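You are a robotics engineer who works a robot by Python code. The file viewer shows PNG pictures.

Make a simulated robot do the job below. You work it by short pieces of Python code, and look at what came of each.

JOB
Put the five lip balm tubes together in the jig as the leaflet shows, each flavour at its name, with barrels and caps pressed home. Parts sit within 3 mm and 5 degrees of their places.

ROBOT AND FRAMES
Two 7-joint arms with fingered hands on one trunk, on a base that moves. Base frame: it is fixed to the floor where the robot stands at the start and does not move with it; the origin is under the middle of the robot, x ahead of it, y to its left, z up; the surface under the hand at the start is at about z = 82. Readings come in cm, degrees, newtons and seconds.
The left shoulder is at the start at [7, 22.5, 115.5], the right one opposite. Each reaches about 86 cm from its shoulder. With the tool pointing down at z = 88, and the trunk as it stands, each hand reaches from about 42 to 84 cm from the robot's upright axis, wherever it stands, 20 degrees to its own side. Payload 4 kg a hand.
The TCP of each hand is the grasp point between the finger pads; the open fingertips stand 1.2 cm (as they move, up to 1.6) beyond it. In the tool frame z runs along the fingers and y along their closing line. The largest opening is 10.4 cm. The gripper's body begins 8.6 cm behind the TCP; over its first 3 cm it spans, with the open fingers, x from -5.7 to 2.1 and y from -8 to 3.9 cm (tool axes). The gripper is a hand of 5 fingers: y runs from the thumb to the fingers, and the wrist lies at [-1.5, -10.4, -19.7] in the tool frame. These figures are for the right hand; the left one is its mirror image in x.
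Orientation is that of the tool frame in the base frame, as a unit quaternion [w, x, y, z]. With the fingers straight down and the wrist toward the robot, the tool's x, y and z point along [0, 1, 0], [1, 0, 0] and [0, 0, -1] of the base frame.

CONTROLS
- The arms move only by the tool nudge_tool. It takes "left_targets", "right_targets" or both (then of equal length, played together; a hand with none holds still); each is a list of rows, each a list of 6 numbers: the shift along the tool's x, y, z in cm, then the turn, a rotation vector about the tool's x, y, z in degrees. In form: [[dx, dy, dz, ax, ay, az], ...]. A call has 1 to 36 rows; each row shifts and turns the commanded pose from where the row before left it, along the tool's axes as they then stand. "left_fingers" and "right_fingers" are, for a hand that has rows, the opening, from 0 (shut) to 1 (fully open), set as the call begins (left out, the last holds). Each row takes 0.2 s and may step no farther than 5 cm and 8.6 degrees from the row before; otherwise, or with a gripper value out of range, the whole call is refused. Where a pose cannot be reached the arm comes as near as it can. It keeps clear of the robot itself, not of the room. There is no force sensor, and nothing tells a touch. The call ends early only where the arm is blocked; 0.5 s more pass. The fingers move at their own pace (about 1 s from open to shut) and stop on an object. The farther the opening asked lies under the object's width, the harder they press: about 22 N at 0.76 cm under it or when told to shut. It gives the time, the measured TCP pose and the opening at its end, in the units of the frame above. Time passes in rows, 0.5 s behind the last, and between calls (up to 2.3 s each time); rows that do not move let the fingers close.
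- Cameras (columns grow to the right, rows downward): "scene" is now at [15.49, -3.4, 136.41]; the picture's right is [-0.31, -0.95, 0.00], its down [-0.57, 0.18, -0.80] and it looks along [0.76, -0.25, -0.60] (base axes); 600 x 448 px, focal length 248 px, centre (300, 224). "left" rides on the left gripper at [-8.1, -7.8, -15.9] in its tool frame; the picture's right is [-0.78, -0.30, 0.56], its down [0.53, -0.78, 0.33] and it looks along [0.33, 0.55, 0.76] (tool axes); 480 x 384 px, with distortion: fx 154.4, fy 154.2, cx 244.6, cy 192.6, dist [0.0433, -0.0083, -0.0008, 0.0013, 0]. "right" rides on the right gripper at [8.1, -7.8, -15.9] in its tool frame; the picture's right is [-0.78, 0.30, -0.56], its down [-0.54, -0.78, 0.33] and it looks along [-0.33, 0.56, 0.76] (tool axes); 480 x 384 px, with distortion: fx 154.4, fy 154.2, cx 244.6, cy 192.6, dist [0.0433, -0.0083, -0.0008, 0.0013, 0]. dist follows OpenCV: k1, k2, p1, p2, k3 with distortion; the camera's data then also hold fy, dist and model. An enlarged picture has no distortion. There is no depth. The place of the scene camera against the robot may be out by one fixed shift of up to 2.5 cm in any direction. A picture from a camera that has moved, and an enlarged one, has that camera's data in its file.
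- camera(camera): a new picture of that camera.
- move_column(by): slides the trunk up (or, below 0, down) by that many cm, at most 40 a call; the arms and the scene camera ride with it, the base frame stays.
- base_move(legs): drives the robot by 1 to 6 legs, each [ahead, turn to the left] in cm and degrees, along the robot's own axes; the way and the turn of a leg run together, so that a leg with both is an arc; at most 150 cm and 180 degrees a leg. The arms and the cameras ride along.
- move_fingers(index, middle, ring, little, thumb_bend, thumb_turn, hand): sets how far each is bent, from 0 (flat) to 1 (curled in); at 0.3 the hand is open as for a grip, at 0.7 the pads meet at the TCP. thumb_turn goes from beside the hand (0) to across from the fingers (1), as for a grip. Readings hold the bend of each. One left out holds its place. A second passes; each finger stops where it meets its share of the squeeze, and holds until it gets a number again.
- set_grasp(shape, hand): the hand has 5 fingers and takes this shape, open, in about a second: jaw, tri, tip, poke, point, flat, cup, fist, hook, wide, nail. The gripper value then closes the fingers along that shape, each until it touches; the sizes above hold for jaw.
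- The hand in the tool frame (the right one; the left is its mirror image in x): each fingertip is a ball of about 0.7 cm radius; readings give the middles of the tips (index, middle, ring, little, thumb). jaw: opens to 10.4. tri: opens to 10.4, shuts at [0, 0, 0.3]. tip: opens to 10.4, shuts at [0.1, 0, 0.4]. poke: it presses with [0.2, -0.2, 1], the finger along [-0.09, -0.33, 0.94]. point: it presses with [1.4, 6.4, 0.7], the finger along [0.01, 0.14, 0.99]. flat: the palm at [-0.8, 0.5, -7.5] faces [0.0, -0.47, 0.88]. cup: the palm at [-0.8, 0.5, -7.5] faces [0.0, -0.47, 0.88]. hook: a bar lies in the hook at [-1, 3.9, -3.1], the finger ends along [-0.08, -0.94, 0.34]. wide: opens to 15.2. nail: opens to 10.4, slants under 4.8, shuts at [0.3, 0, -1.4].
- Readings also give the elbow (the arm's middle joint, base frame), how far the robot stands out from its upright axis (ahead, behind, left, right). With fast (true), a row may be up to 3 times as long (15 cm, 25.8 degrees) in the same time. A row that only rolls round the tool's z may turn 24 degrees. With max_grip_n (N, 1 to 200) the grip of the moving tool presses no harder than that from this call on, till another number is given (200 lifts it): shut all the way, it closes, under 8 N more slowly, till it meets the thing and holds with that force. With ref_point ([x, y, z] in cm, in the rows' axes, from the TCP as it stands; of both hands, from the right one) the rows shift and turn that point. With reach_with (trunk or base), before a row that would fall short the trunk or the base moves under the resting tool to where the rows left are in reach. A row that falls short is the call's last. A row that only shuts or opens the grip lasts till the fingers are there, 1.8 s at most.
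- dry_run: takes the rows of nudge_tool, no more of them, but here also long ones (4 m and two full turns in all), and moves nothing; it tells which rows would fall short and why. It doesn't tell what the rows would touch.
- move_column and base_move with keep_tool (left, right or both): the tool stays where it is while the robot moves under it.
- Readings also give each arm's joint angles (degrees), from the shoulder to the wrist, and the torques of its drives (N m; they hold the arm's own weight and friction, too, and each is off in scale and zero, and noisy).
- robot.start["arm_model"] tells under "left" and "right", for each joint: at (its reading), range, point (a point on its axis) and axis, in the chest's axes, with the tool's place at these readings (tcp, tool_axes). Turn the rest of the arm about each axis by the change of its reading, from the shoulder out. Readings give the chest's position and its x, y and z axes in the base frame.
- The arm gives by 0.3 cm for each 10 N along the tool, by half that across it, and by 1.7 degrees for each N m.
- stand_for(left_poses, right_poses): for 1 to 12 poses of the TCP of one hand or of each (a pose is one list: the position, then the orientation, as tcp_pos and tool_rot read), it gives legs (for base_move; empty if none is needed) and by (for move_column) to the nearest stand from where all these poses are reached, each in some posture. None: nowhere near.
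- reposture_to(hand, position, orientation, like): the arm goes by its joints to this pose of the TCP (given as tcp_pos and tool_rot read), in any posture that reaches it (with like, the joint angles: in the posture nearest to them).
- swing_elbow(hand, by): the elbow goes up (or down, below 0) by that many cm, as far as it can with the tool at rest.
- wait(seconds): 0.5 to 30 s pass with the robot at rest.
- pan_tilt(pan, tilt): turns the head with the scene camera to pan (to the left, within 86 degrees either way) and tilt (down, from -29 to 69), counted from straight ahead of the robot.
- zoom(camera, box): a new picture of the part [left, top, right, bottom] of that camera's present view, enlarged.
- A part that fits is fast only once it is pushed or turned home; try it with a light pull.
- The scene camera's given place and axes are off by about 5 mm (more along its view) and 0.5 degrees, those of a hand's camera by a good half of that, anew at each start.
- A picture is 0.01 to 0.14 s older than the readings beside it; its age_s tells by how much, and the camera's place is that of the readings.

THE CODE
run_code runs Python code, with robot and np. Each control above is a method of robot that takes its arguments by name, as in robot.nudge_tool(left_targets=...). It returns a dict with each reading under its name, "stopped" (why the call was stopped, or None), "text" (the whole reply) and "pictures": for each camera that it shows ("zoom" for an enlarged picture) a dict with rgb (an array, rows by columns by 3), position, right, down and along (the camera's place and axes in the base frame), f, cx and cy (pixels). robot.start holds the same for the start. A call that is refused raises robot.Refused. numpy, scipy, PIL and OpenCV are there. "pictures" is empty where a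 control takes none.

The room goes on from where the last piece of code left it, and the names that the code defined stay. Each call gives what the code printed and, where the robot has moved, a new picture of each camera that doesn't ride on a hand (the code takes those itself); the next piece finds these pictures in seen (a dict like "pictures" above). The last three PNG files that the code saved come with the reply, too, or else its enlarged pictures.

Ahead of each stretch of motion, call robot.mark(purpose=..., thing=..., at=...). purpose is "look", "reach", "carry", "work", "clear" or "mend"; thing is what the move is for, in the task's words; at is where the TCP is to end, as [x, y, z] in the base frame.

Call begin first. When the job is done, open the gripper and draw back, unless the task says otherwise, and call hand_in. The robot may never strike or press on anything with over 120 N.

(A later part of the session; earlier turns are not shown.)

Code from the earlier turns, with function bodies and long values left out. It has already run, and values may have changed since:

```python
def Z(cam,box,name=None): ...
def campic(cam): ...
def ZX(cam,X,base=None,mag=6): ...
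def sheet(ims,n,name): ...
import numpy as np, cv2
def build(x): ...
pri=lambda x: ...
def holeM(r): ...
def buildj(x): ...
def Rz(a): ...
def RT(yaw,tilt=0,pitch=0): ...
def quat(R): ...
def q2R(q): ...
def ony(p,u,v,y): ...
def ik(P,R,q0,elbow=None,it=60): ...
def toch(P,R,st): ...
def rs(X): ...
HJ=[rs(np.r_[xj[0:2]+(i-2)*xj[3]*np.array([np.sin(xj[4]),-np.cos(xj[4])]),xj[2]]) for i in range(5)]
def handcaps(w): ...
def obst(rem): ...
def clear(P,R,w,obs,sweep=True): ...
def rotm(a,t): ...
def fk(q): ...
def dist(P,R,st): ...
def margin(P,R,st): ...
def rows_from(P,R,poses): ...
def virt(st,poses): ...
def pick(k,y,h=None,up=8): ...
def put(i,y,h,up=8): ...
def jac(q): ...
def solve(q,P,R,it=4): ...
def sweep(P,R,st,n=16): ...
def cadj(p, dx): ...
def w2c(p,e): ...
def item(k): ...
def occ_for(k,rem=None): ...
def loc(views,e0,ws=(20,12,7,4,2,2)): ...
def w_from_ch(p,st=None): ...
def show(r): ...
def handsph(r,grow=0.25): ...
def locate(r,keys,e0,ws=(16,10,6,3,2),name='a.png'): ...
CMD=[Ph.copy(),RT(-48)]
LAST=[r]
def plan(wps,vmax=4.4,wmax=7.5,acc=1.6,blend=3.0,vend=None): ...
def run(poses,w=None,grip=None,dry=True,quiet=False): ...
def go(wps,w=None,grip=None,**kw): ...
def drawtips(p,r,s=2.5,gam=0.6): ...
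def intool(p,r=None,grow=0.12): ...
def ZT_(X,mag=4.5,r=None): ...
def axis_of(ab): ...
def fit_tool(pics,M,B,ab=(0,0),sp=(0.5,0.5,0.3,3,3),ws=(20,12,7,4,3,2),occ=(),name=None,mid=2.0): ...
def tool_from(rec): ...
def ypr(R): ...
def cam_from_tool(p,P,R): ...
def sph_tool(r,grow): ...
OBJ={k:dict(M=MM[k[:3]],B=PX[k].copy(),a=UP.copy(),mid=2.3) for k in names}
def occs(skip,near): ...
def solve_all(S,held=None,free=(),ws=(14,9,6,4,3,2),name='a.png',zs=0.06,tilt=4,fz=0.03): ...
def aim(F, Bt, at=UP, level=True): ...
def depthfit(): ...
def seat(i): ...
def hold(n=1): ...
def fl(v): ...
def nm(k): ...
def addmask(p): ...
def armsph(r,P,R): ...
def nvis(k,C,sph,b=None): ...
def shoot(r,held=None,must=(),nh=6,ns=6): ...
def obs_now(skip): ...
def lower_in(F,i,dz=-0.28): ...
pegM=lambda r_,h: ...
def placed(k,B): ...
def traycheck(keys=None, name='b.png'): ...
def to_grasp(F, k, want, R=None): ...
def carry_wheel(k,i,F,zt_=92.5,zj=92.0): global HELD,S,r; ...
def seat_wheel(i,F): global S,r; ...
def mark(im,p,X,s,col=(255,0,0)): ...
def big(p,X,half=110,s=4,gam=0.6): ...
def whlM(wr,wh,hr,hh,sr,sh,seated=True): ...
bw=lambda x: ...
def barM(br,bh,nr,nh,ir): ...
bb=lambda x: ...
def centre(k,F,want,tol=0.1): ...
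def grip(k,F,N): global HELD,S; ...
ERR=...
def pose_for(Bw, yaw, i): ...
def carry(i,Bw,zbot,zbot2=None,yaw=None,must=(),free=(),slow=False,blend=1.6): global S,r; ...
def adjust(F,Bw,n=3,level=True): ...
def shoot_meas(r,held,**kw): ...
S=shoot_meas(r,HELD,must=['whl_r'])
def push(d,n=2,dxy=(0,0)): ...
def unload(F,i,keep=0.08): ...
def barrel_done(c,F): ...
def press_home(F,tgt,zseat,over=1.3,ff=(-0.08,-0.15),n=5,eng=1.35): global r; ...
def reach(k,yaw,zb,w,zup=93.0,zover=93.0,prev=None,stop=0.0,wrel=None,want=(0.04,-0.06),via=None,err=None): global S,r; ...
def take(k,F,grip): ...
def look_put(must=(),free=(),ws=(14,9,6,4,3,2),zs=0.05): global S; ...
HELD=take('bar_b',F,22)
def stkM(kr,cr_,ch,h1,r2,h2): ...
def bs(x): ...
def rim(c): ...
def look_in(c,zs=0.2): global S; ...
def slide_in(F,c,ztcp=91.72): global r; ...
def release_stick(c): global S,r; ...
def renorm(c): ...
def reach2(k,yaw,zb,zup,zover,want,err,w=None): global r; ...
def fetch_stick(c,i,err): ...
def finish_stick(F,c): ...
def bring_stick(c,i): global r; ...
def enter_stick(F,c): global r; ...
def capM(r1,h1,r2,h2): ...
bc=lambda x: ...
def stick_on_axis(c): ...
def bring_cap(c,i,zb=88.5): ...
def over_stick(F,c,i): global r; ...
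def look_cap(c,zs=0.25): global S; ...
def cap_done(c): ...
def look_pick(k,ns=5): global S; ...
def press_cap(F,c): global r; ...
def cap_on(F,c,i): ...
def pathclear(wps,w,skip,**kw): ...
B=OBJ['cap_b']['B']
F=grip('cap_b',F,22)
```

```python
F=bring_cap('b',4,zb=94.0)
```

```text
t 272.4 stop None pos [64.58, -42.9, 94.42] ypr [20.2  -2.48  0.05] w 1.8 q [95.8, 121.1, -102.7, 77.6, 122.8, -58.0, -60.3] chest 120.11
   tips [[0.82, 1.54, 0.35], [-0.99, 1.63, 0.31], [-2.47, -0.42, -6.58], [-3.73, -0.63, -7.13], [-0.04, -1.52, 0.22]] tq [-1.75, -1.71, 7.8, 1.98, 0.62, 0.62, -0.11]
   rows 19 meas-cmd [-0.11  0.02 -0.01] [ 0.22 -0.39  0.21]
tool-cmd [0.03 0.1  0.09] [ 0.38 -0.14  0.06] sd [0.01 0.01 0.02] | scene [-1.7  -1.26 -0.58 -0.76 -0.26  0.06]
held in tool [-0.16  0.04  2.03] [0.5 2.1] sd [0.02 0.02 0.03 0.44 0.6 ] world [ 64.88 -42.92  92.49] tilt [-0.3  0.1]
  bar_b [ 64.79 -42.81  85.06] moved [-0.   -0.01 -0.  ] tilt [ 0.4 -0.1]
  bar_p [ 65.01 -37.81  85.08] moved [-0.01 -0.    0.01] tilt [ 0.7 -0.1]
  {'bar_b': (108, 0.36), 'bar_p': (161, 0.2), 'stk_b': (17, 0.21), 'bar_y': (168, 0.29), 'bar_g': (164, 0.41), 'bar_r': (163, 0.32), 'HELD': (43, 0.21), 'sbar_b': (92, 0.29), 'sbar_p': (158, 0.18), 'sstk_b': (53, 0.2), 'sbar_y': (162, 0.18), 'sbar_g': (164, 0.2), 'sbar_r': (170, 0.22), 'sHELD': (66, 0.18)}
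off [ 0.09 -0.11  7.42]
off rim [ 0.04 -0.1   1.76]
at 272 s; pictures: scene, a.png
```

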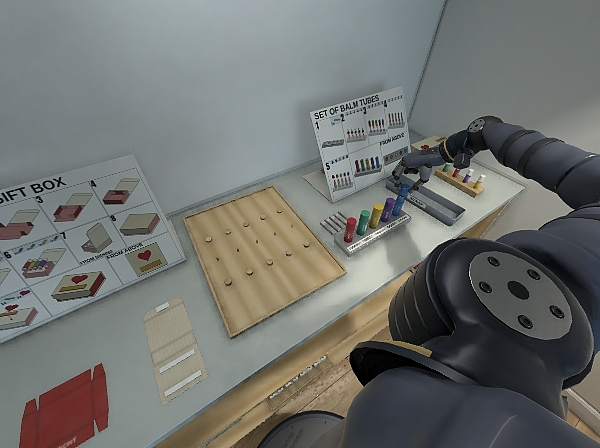

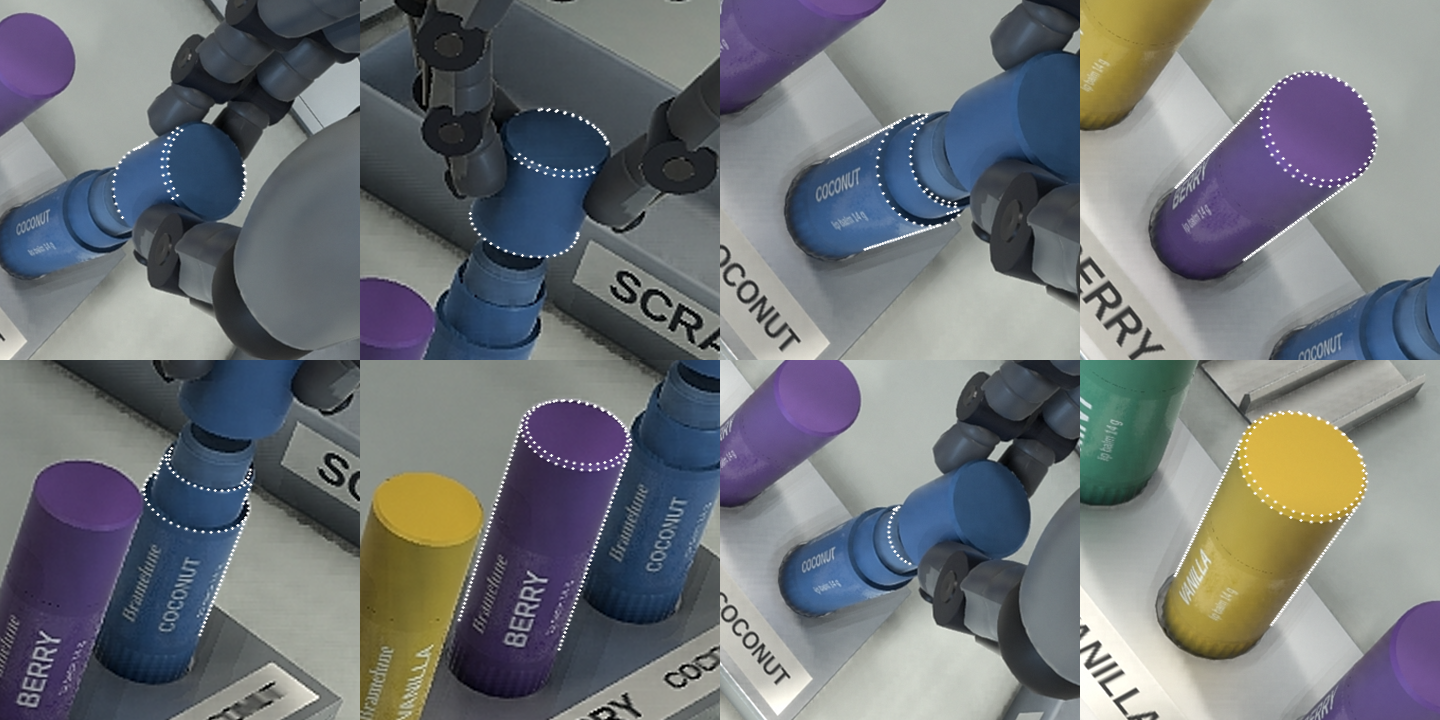

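```python
F=cap_on(F,'b',4)
```

```text
t 273.5 stop None pos [64.76, -42.78, 93.06] ypr [20.19 -2.34  0.65] w 1.8 q [97.0, 120.4, -105.7, 76.6, 123.5, -56.8, -61.5] chest 120.11
   tips [[0.82, 1.54, 0.35], [-0.99, 1.63, 0.31], [-2.47, -0.42, -6.58], [-3.73, -0.63, -7.13], [-0.04, -1.52, 0.22]] tq [-1.57, -2.26, 7.97, 1.71, 0.62, 0.56, -0.18]
   rows 4 meas-cmd [0.11 0.04 0.01] [ 0.63 -0.33  0.21]
tool-cmd [ 0.13  0.02 -0.07] [ 0.53 -0.01  0.07] sd [0.01 0.   0.02] | scene [-1.69 -1.24 -0.57 -0.75 -0.26  0.04]
held in tool [-0.17  0.04  2.04] [0.5 2.1] sd [0.02 0.02 0.03 0.47 0.59] world [ 64.94 -42.9   90.94] tilt [ 0.2 -0.1]
  bar_b [ 64.8  -42.82  85.06] moved [ 0.01 -0.   -0.  ] tilt [ 0.4 -0.1]
  {'bar_b': (71, 0.41), 'stk_b': (0, 0), 'bar_p': (159, 0.18), 'bar_y': (166, 0.28), 'bar_g': (168, 0.36), 'bar_r': (162, 0.35), 'HELD': (38, 0.17), 'sbar_b': (74, 0.25), 'sstk_b': (0, 0), 'sbar_p': (164, 0.19), 'sbar_y': (161, 0.21), 'sbar_g': (162, 0.23), 'sbar_r': (166, 0.28), 'sHELD': (64, 0.13)}
off [ 0.13 -0.08  5.87]
off rim [ 0.1  -0.07  0.21]
t 275.0 stop None pos [64.52, -42.77, 91.29] ypr [20.05 -2.61 -0.13] w 1.84 q [98.9, 120.1, -109.6, 75.7, 124.3, -54.6, -63.7] chest 120.19
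   tips [[0.88, 1.52, 0.32], [-0.94, 1.62, 0.32], [-2.47, -0.42, -6.58], [-3.73, -0.63, -7.13], [-0.04, -1.52, 0.22]] tq [-4.17, -1.44, 1.99, 1.53, -0.7, -0.02, -0.26]
   rows 6 meas-cmd [0.02 0.19 0.8 ] [-0.02 -0.86  0.04]
tool-cmd [-0.01  0.03  0.08] [0.12 0.26 0.  ] sd [0.01 0.   0.01] | scene [-1.67 -1.27 -0.58 -0.76 -0.27  0.06]
held in tool [-0.13 -0.03  1.84] [-0.1  2.7] sd [0.03 0.03 0.04 0.49 0.63] world [ 64.8  -42.84  89.51] tilt [ 0.3 -0.1]
  {'bar_b': (38, 0.38), 'bar_p': (165, 0.27), 'bar_y': (168, 0.36), 'bar_g': (166, 0.49), 'bar_r': (143, 0.36), 'HELD': (39, 0.26), 'sbar_b': (26, 0.51), 'sbar_p': (165, 0.22), 'sbar_y': (160, 0.2), 'sbar_g': (164, 0.23), 'sbar_r': (169, 0.34), 'sHELD': (54, 0.14)}
tool-CMD [0.21 0.22 0.86] cap bottom - shoulder [-0.03 -0.02 -0.  ]
at 275 s; pictures: scene, a.png, b.png
```

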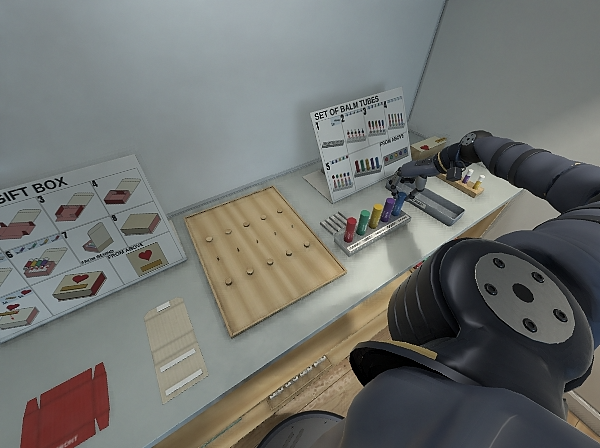

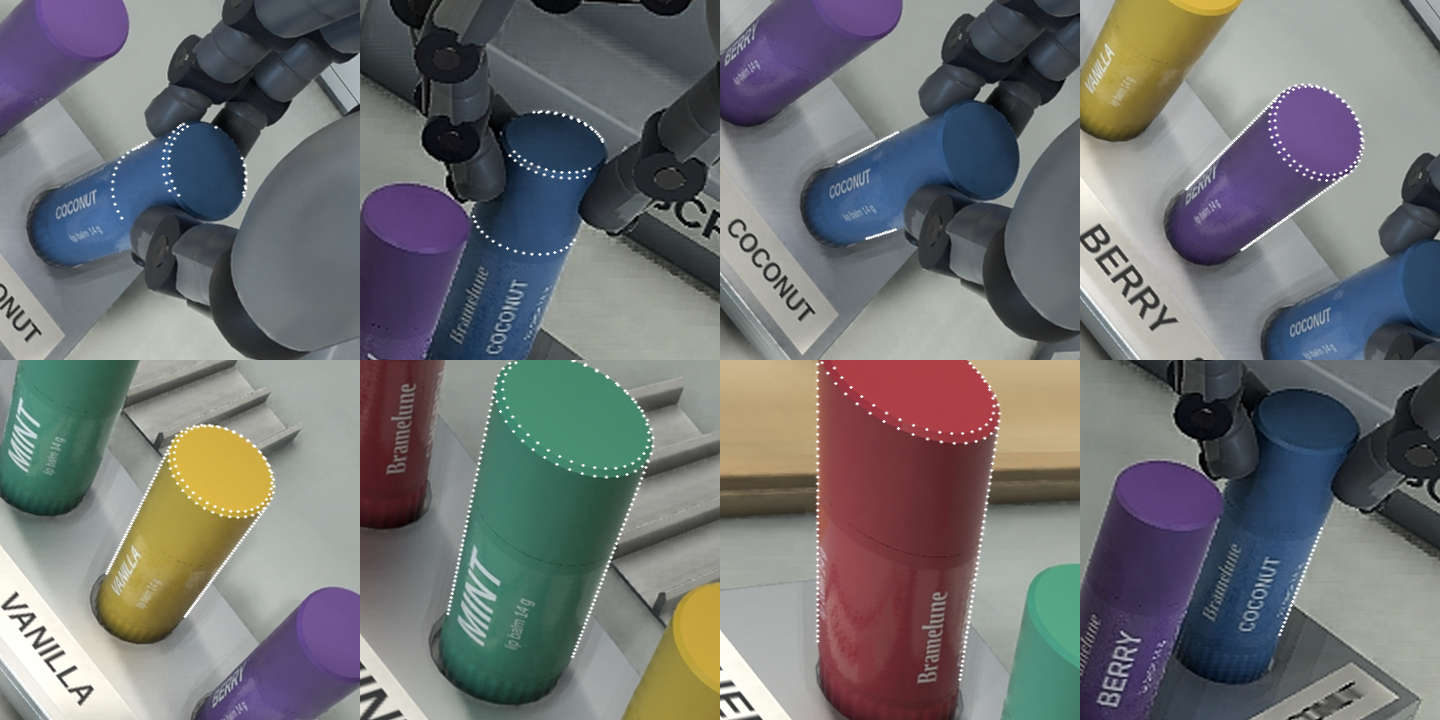

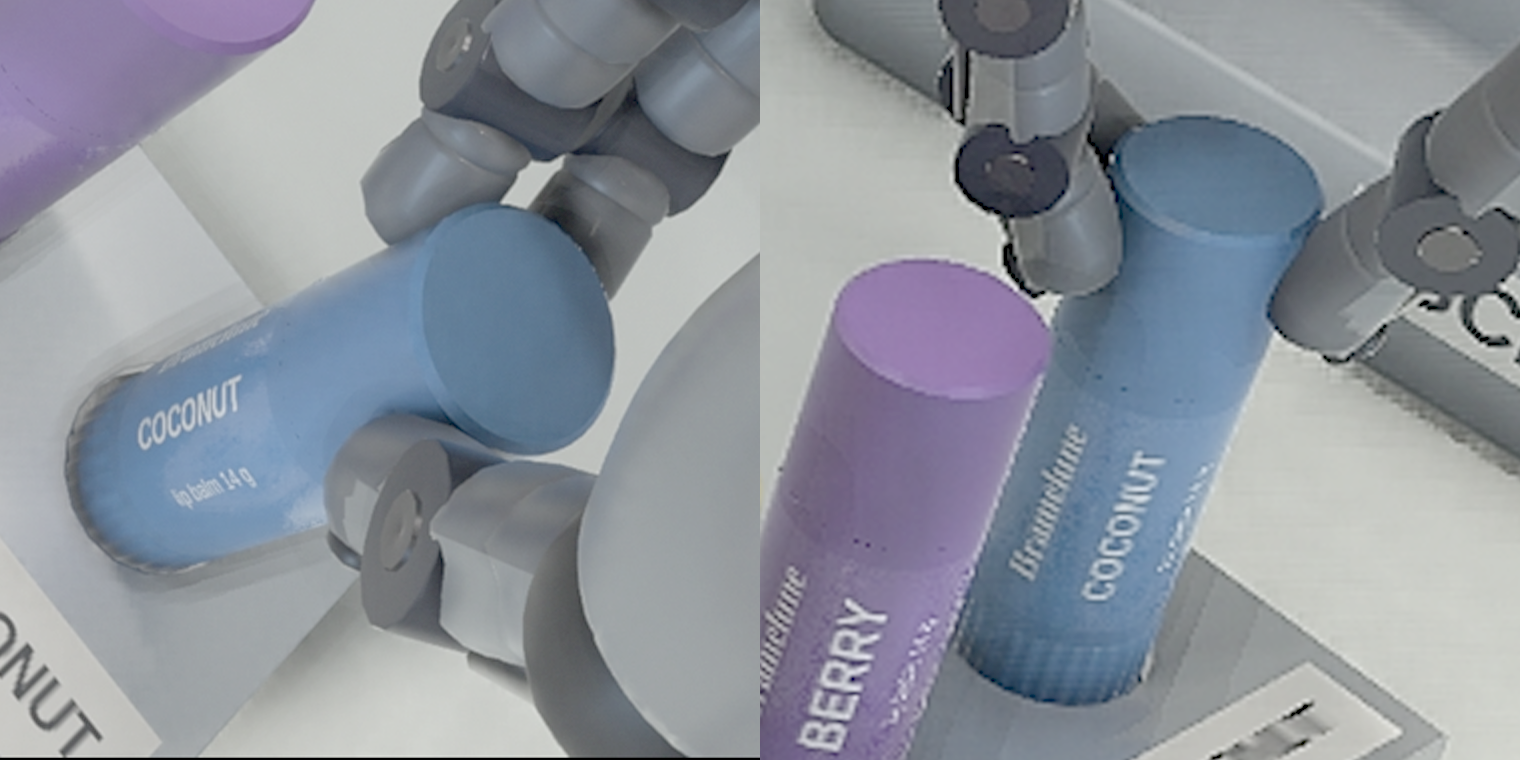

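```python
d=F['P']-CMD[0]-ERR[4]; print(d)
robot.mark(purpose='work',thing=nm('cap_b'),at=fl(CMD[0]+[0,0,d[2]+0.35]))
P0=CMD[0].copy()
r=run([(P0+np.r_[d[:2]*0.7,d[2]]*0.6,CMD[1]),(P0+np.r_[d[:2]*0.7,d[2]+0.1],CMD[1]),(P0+np.r_[d[:2]*0.7,d[2]+0.45],CMD[1])],dry=False)
HELD['B'][2]+=0.2
F=look_cap('b')
ph_=cam_from_tool(ZX('right',F['B']+[0,0,-1.5],cam_from_tool(campic('right'),F['P'],F['R']),6),F['P'],F['R'])
sheet([big(ph_,F['B']+[0,0,-1.5],190,2,0.5),big(cadj(S['held']['scene'],F['es']),F['B']+[0,0,-1.5],110,3,0.5)],2,'b.png')
```

```text
[0.17778245 0.12818504 0.86119901]
t 276.0 stop None pos [64.63, -42.81, 91.67] ypr [20.04 -1.97 -0.02] w 1.83 q [97.8, 120.2, -108.0, 76.6, 123.6, -55.2, -62.3] chest 120.04
   tips [[0.88, 1.52, 0.32], [-0.94, 1.62, 0.32], [-2.47, -0.42, -6.58], [-3.73, -0.63, -7.13], [-0.04, -1.52, 0.22]] tq [-1.58, -2.35, 7.89, 1.89, 0.71, 0.47, -0.19]
   rows 3 meas-cmd [ 0.    0.06 -0.13] [-0.13 -0.22  0.04]
tool-cmd [-0.09  0.07  0.14] [ 0.21  0.33 -0.07] sd [0.01 0.   0.01] | scene [-1.72 -1.27 -0.56 -0.76 -0.24  0.06]
held in tool [-0.16  0.02  2.04] [-0.3  2. ] sd [0.03 0.03 0.04 0.48 0.63] world [ 64.86 -42.85  89.75] tilt [ 0.5 -0.5]
  {'bar_b': (41, 0.6), 'bar_p': (160, 0.2), 'bar_y': (167, 0.32), 'bar_g': (166, 0.42), 'bar_r': (145, 0.32), 'HELD': (39, 0.2), 'sbar_b': (27, 1.24), 'sbar_p': (163, 0.2), 'sbar_y': (162, 0.21), 'sbar_g': (161, 0.26), 'sbar_r': (170, 0.26), 'sHELD': (53, 0.09)}
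tool-CMD [ 0.11  0.13 -0.01] cap bottom - shoulder [ 0.03 -0.03  0.24]
at 276 s; pictures: scene, a.png, b.png
```

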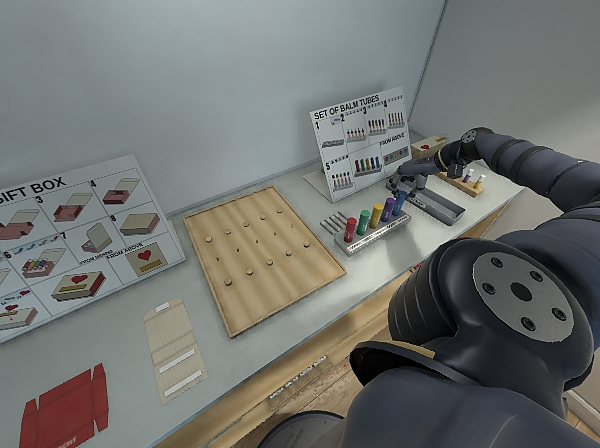

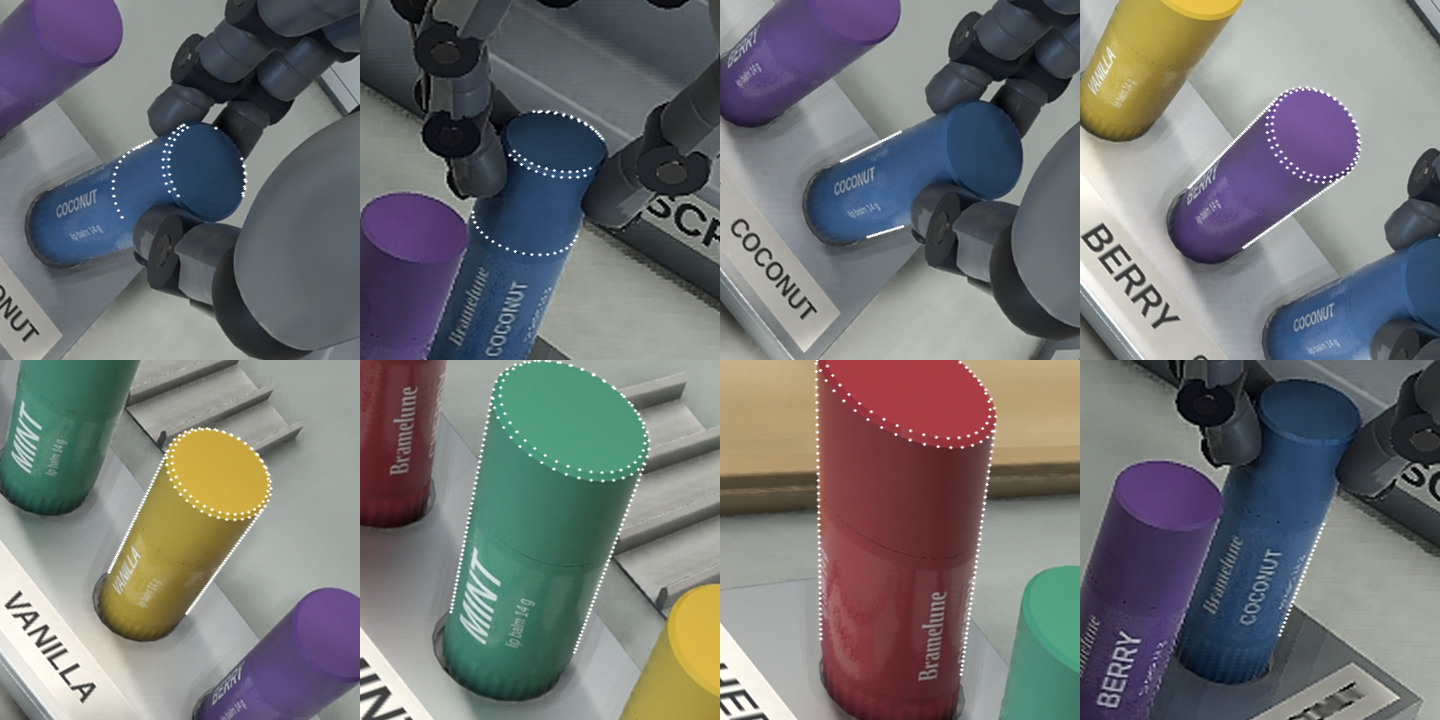

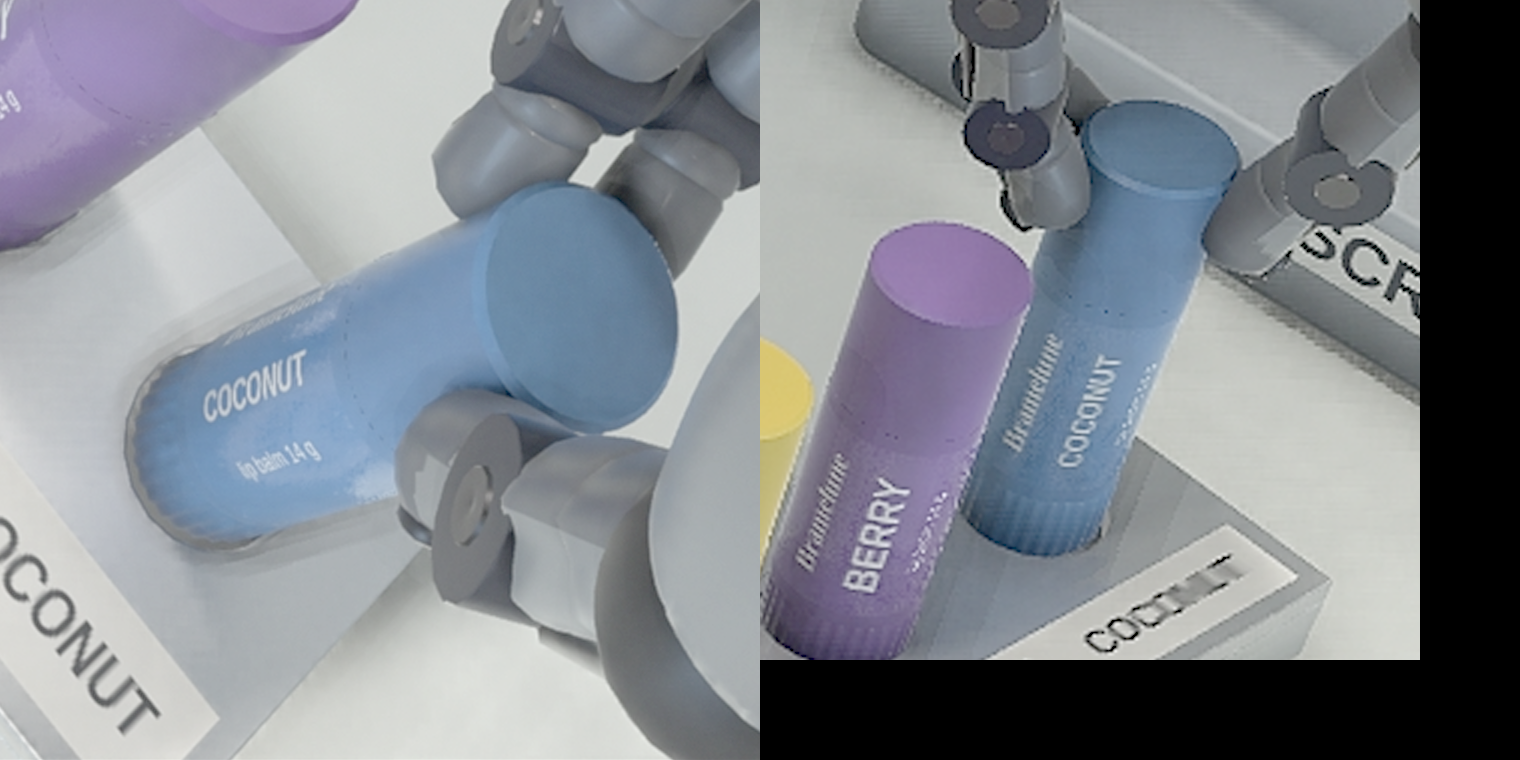

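```python
robot.mark(purpose='clear',thing=nm('cap_b'),at=fl(CMD[0]+[0,0,-0.35]))
r=run([(CMD[0]+[-0.03,0.02,-0.35],CMD[1])],dry=False)
cap_done('b')
r=run(hold(1),w=3.9,dry=False,quiet=True)
for tgt in ([56,-44,105],[52,-42,106]):
    o,ps=pathclear([(np.r_[CMD[0][:2],98],CMD[1],2.5),(np.array(tgt,float),RT(15))],10.4,None,acc=1.2,vend=0.6)
    d=robot.dry_run(right_targets=rows_from(CMD[0],CMD[1],ps))
    print(tgt,o,d['text'][:300])
```

```text
t 276.4 stop None pos [64.58, -42.72, 91.43] ypr [20.04 -2.09  0.21] w 1.83 q [98.0, 120.3, -108.6, 76.7, 123.7, -54.9, -62.6] chest 120.06
   tips [[0.88, 1.52, 0.32], [-0.94, 1.62, 0.32], [-2.47, -0.42, -6.58], [-3.73, -0.63, -7.13], [-0.04, -1.52, 0.22]] tq [-1.71, -1.61, 7.55, 2.29, 0.51, 0.42, -0.16]
   rows 1 meas-cmd [-0.02  0.13 -0.02] [ 0.12 -0.25  0.05]
[56, -44, 105] [2.43, 3.19, 3.79, 5.34, 7.13, 9.0, 9.0, 9.0] every row is in reach
right fingertips at the last pose, as now bent (base frame): [[58.1, -42.6, 104.5], [58.6, -44.2, 104.6], [55.8, -46.6, 110.5], [55.9, -47.7, 111.1], [53.2, -44.7, 104.6]]
[52, -42, 106] [2.43, 3.19, 3.77, 5.2, 6.83, 8.65, 9.0, 9.0, 9.0] every row is in reach
right fingertips at the last pose, as now bent (base frame): [[54.1, -40.6, 105.5], [54.6, -42.2, 105.6], [51.8, -44.6, 111.5], [51.9, -45.7, 112.1], [49.2, -42.7, 105.6]]
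at 278 s; pictures: scene
```

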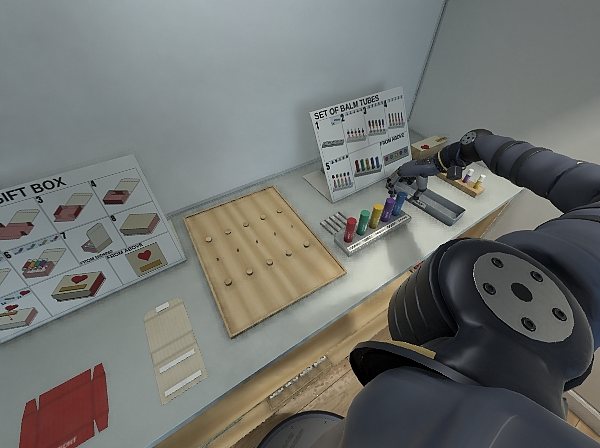

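```python
robot.mark(purpose='clear',thing='the five lip balm tubes',at=[56,-44,105])
r=go([(np.r_[CMD[0][:2],98],CMD[1],2.5),(np.array([56,-44,105.]),RT(15))],w=10.4,acc=1.2,vend=0.6)
```

```text
t 279.9 stop None pos [55.79, -44.12, 105.05] ypr [15.02 -0.59  0.17] w 10.36 q [86.7, 133.9, -82.5, 85.3, 120.9, -70.8, -51.9] chest 120.05
   tips [[0.95, 5.86, 0.24], [-0.92, 5.94, 0.42], [-2.51, -0.69, -5.41], [-3.64, -0.95, -6.19], [-0.01, -6.03, 0.15]] tq [-4.94, 0.32, 7.81, 1.0, 0.77, 0.48, -0.2]
   rows 8 meas-cmd [-0.21 -0.12  0.05] [ 0.31 -0.53  0.02]
at 280 s; pictures: scene
```

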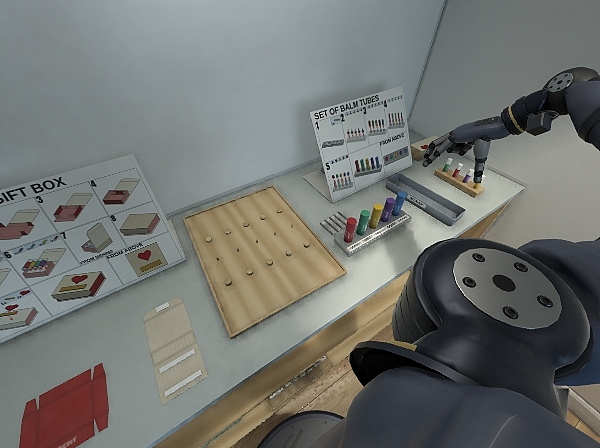

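```python
ks=['bar_'+c for c in 'rgypb']
S=shoot(LAST[0],None,must=ks)
Ff=solve_all(S,None,free=ks,fz=0.15,ws=(10,6,4,3,2),name=None)
for i,k in enumerate(ks):
    B_,a_=Ff['free'][k]; print(k,'off hole',(B_[:2]-np.array(HJ[i])[:2]).round(2),'top',round(B_[2]+92.19-85.07,2),'tilt',round(float(np.degrees(np.hypot(*a_[:2]))),1))
p1=Z('scene',[325,180,425,255]); p2=Z('scene',[295,82,455,202]); p3=campic('right')
from PIL import Image
Image.fromarray(p1['rgb']).resize((1200,896),Image.LANCZOS).save('a.png')
Image.fromarray(p2['rgb']).resize((1200,896),Image.LANCZOS).save('b.png')
b_=cam_from_tool(p3,*CMD)
p4=ZX('right',OBJ['bar_y']['B']+[0,0,2],b_,3)
Image.fromarray(p4['rgb']).resize((1200,960),Image.LANCZOS).save('c.png')
```

```text
tool-cmd [ 0.01 -0.    0.17] [ 0.2  -0.1  -0.11] sd [0.1  0.09 0.08] | scene [-1.65 -1.09 -0.73 -0.69 -0.32 -0.07]
  bar_r [ 66.01 -22.78  85.  ] moved [-0.01  0.02 -0.07] tilt [ 0.3 -0.1]
  bar_g [ 65.82 -27.93  85.02] moved [-0.02  0.01 -0.05] tilt [0.6 0. ]
  bar_y [ 65.43 -32.91  85.03] moved [-0.01 -0.03 -0.04] tilt [0.4 0.1]
  bar_p [ 65.02 -37.86  85.05] moved [ 0.01 -0.04 -0.02] tilt [0.5 0. ]
  bar_b [ 64.87 -42.85  85.03] moved [ 0.07 -0.03 -0.03] tilt [-0.   0.3]
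  {'bar_b': (163, 0.27), 'bar_p': (164, 0.17), 'bar_y': (170, 0.21), 'bar_g': (165, 0.25), 'bar_r': (168, 0.38), 'sbar_b': (137, 0.32), 'sbar_p': (162, 0.17), 'sbar_y': (162, 0.16), 'sbar_g': (165, 0.17), 'sbar_r': (167, 0.29)}
bar_r off hole [-0.12  0.09] top 92.12 tilt 0.3
bar_g off hole [ 0.02 -0.06] top 92.14 tilt 0.6
bar_y off hole [-0.03 -0.06] top 92.15 tilt 0.4
bar_p off hole [-0.11 -0.01] top 92.17 tilt 0.5
bar_b off hole [ 0.07 -0.02] top 92.15 tilt 0.3
at 280 s; pictures: a.png, b.png, c.png
```

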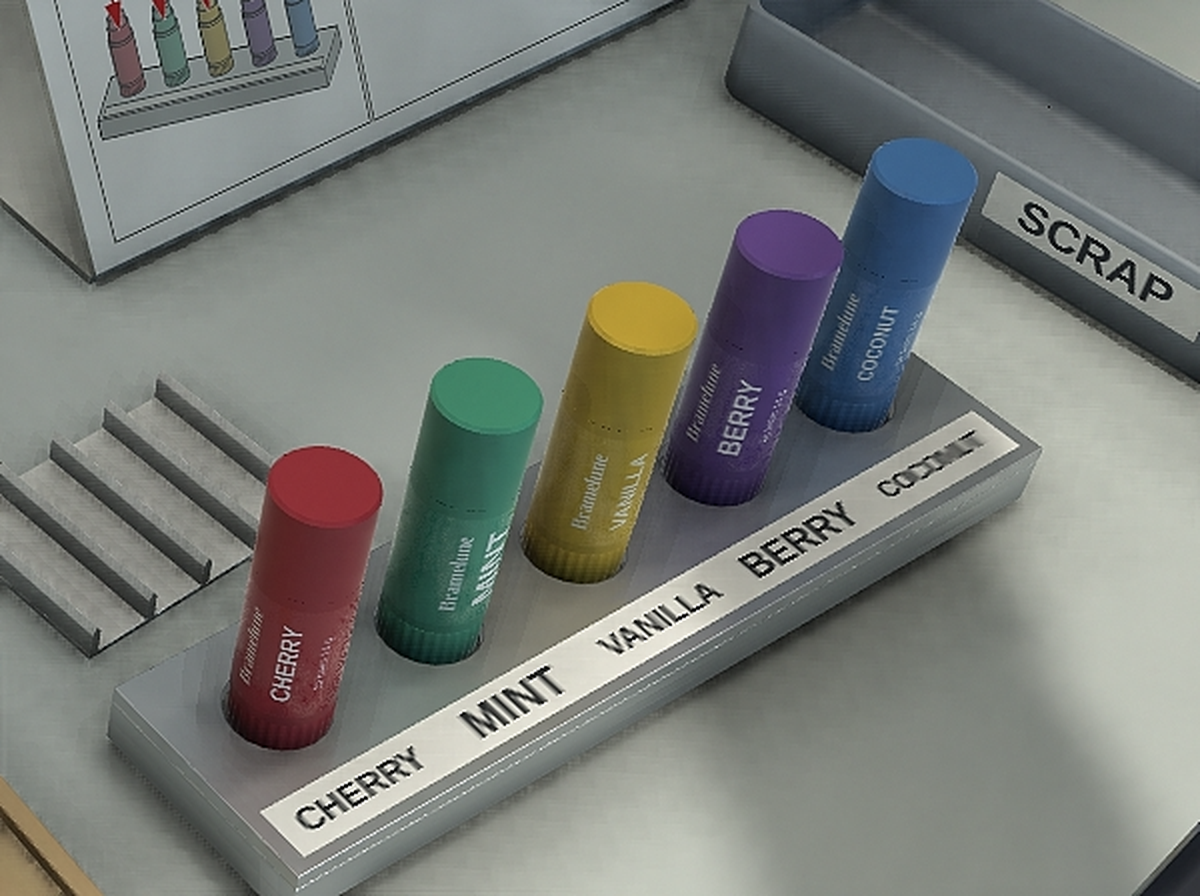

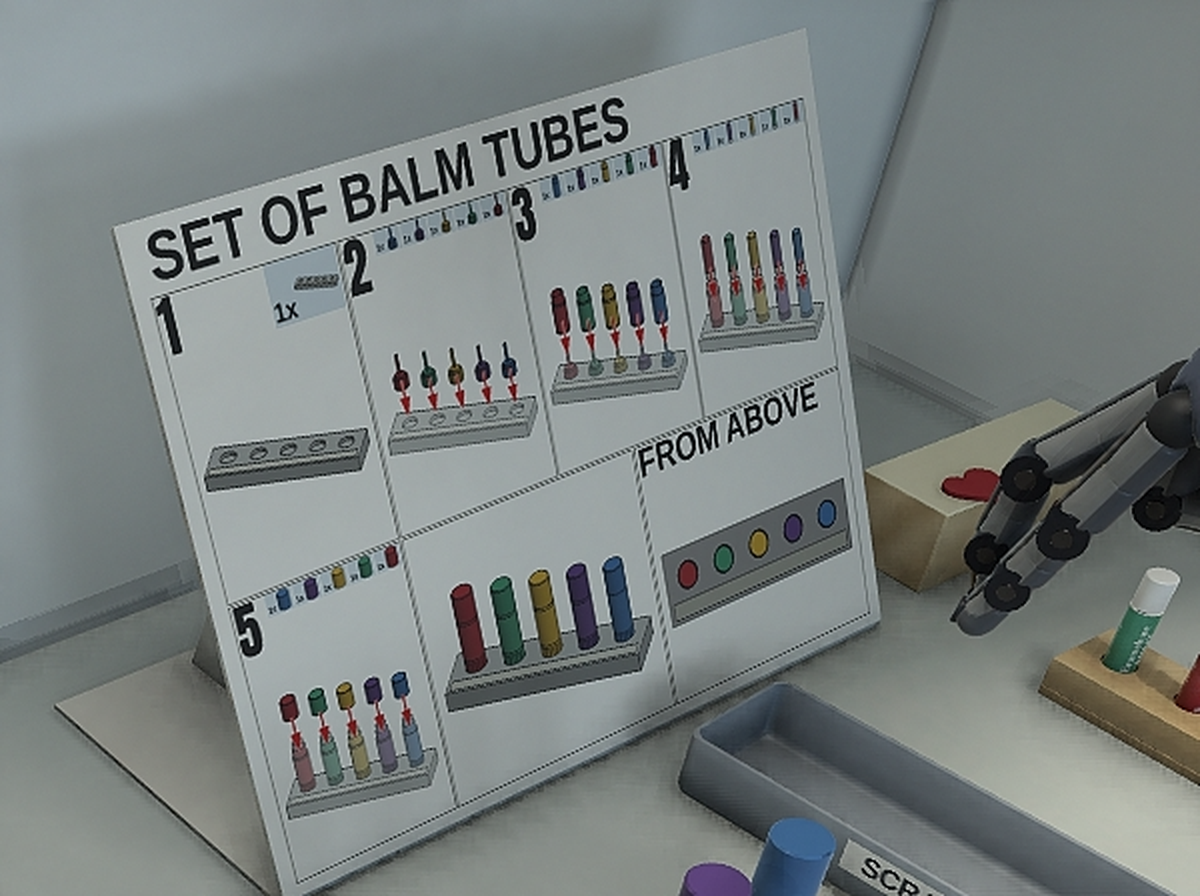

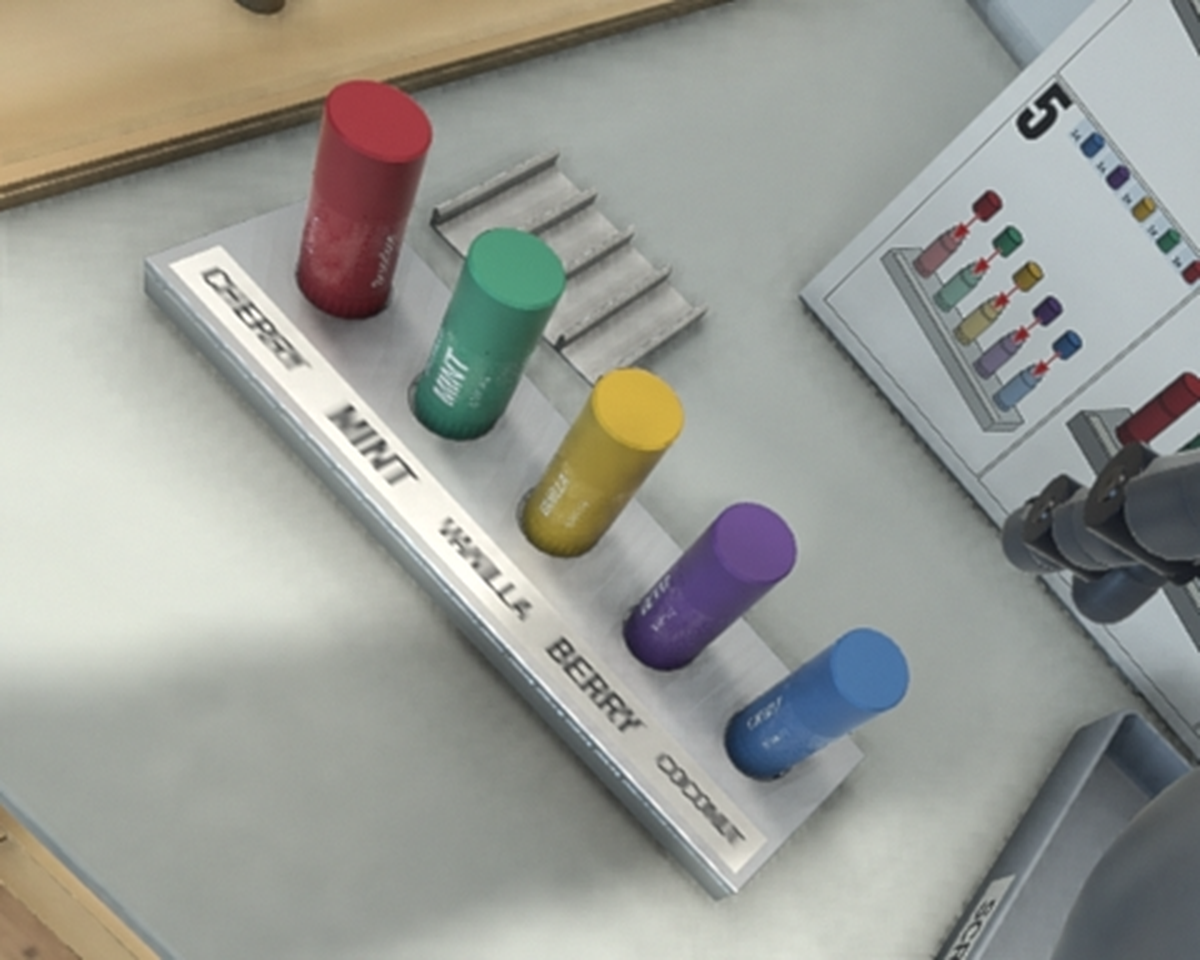

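Request:
hand_in()

```text
Handed in.
```

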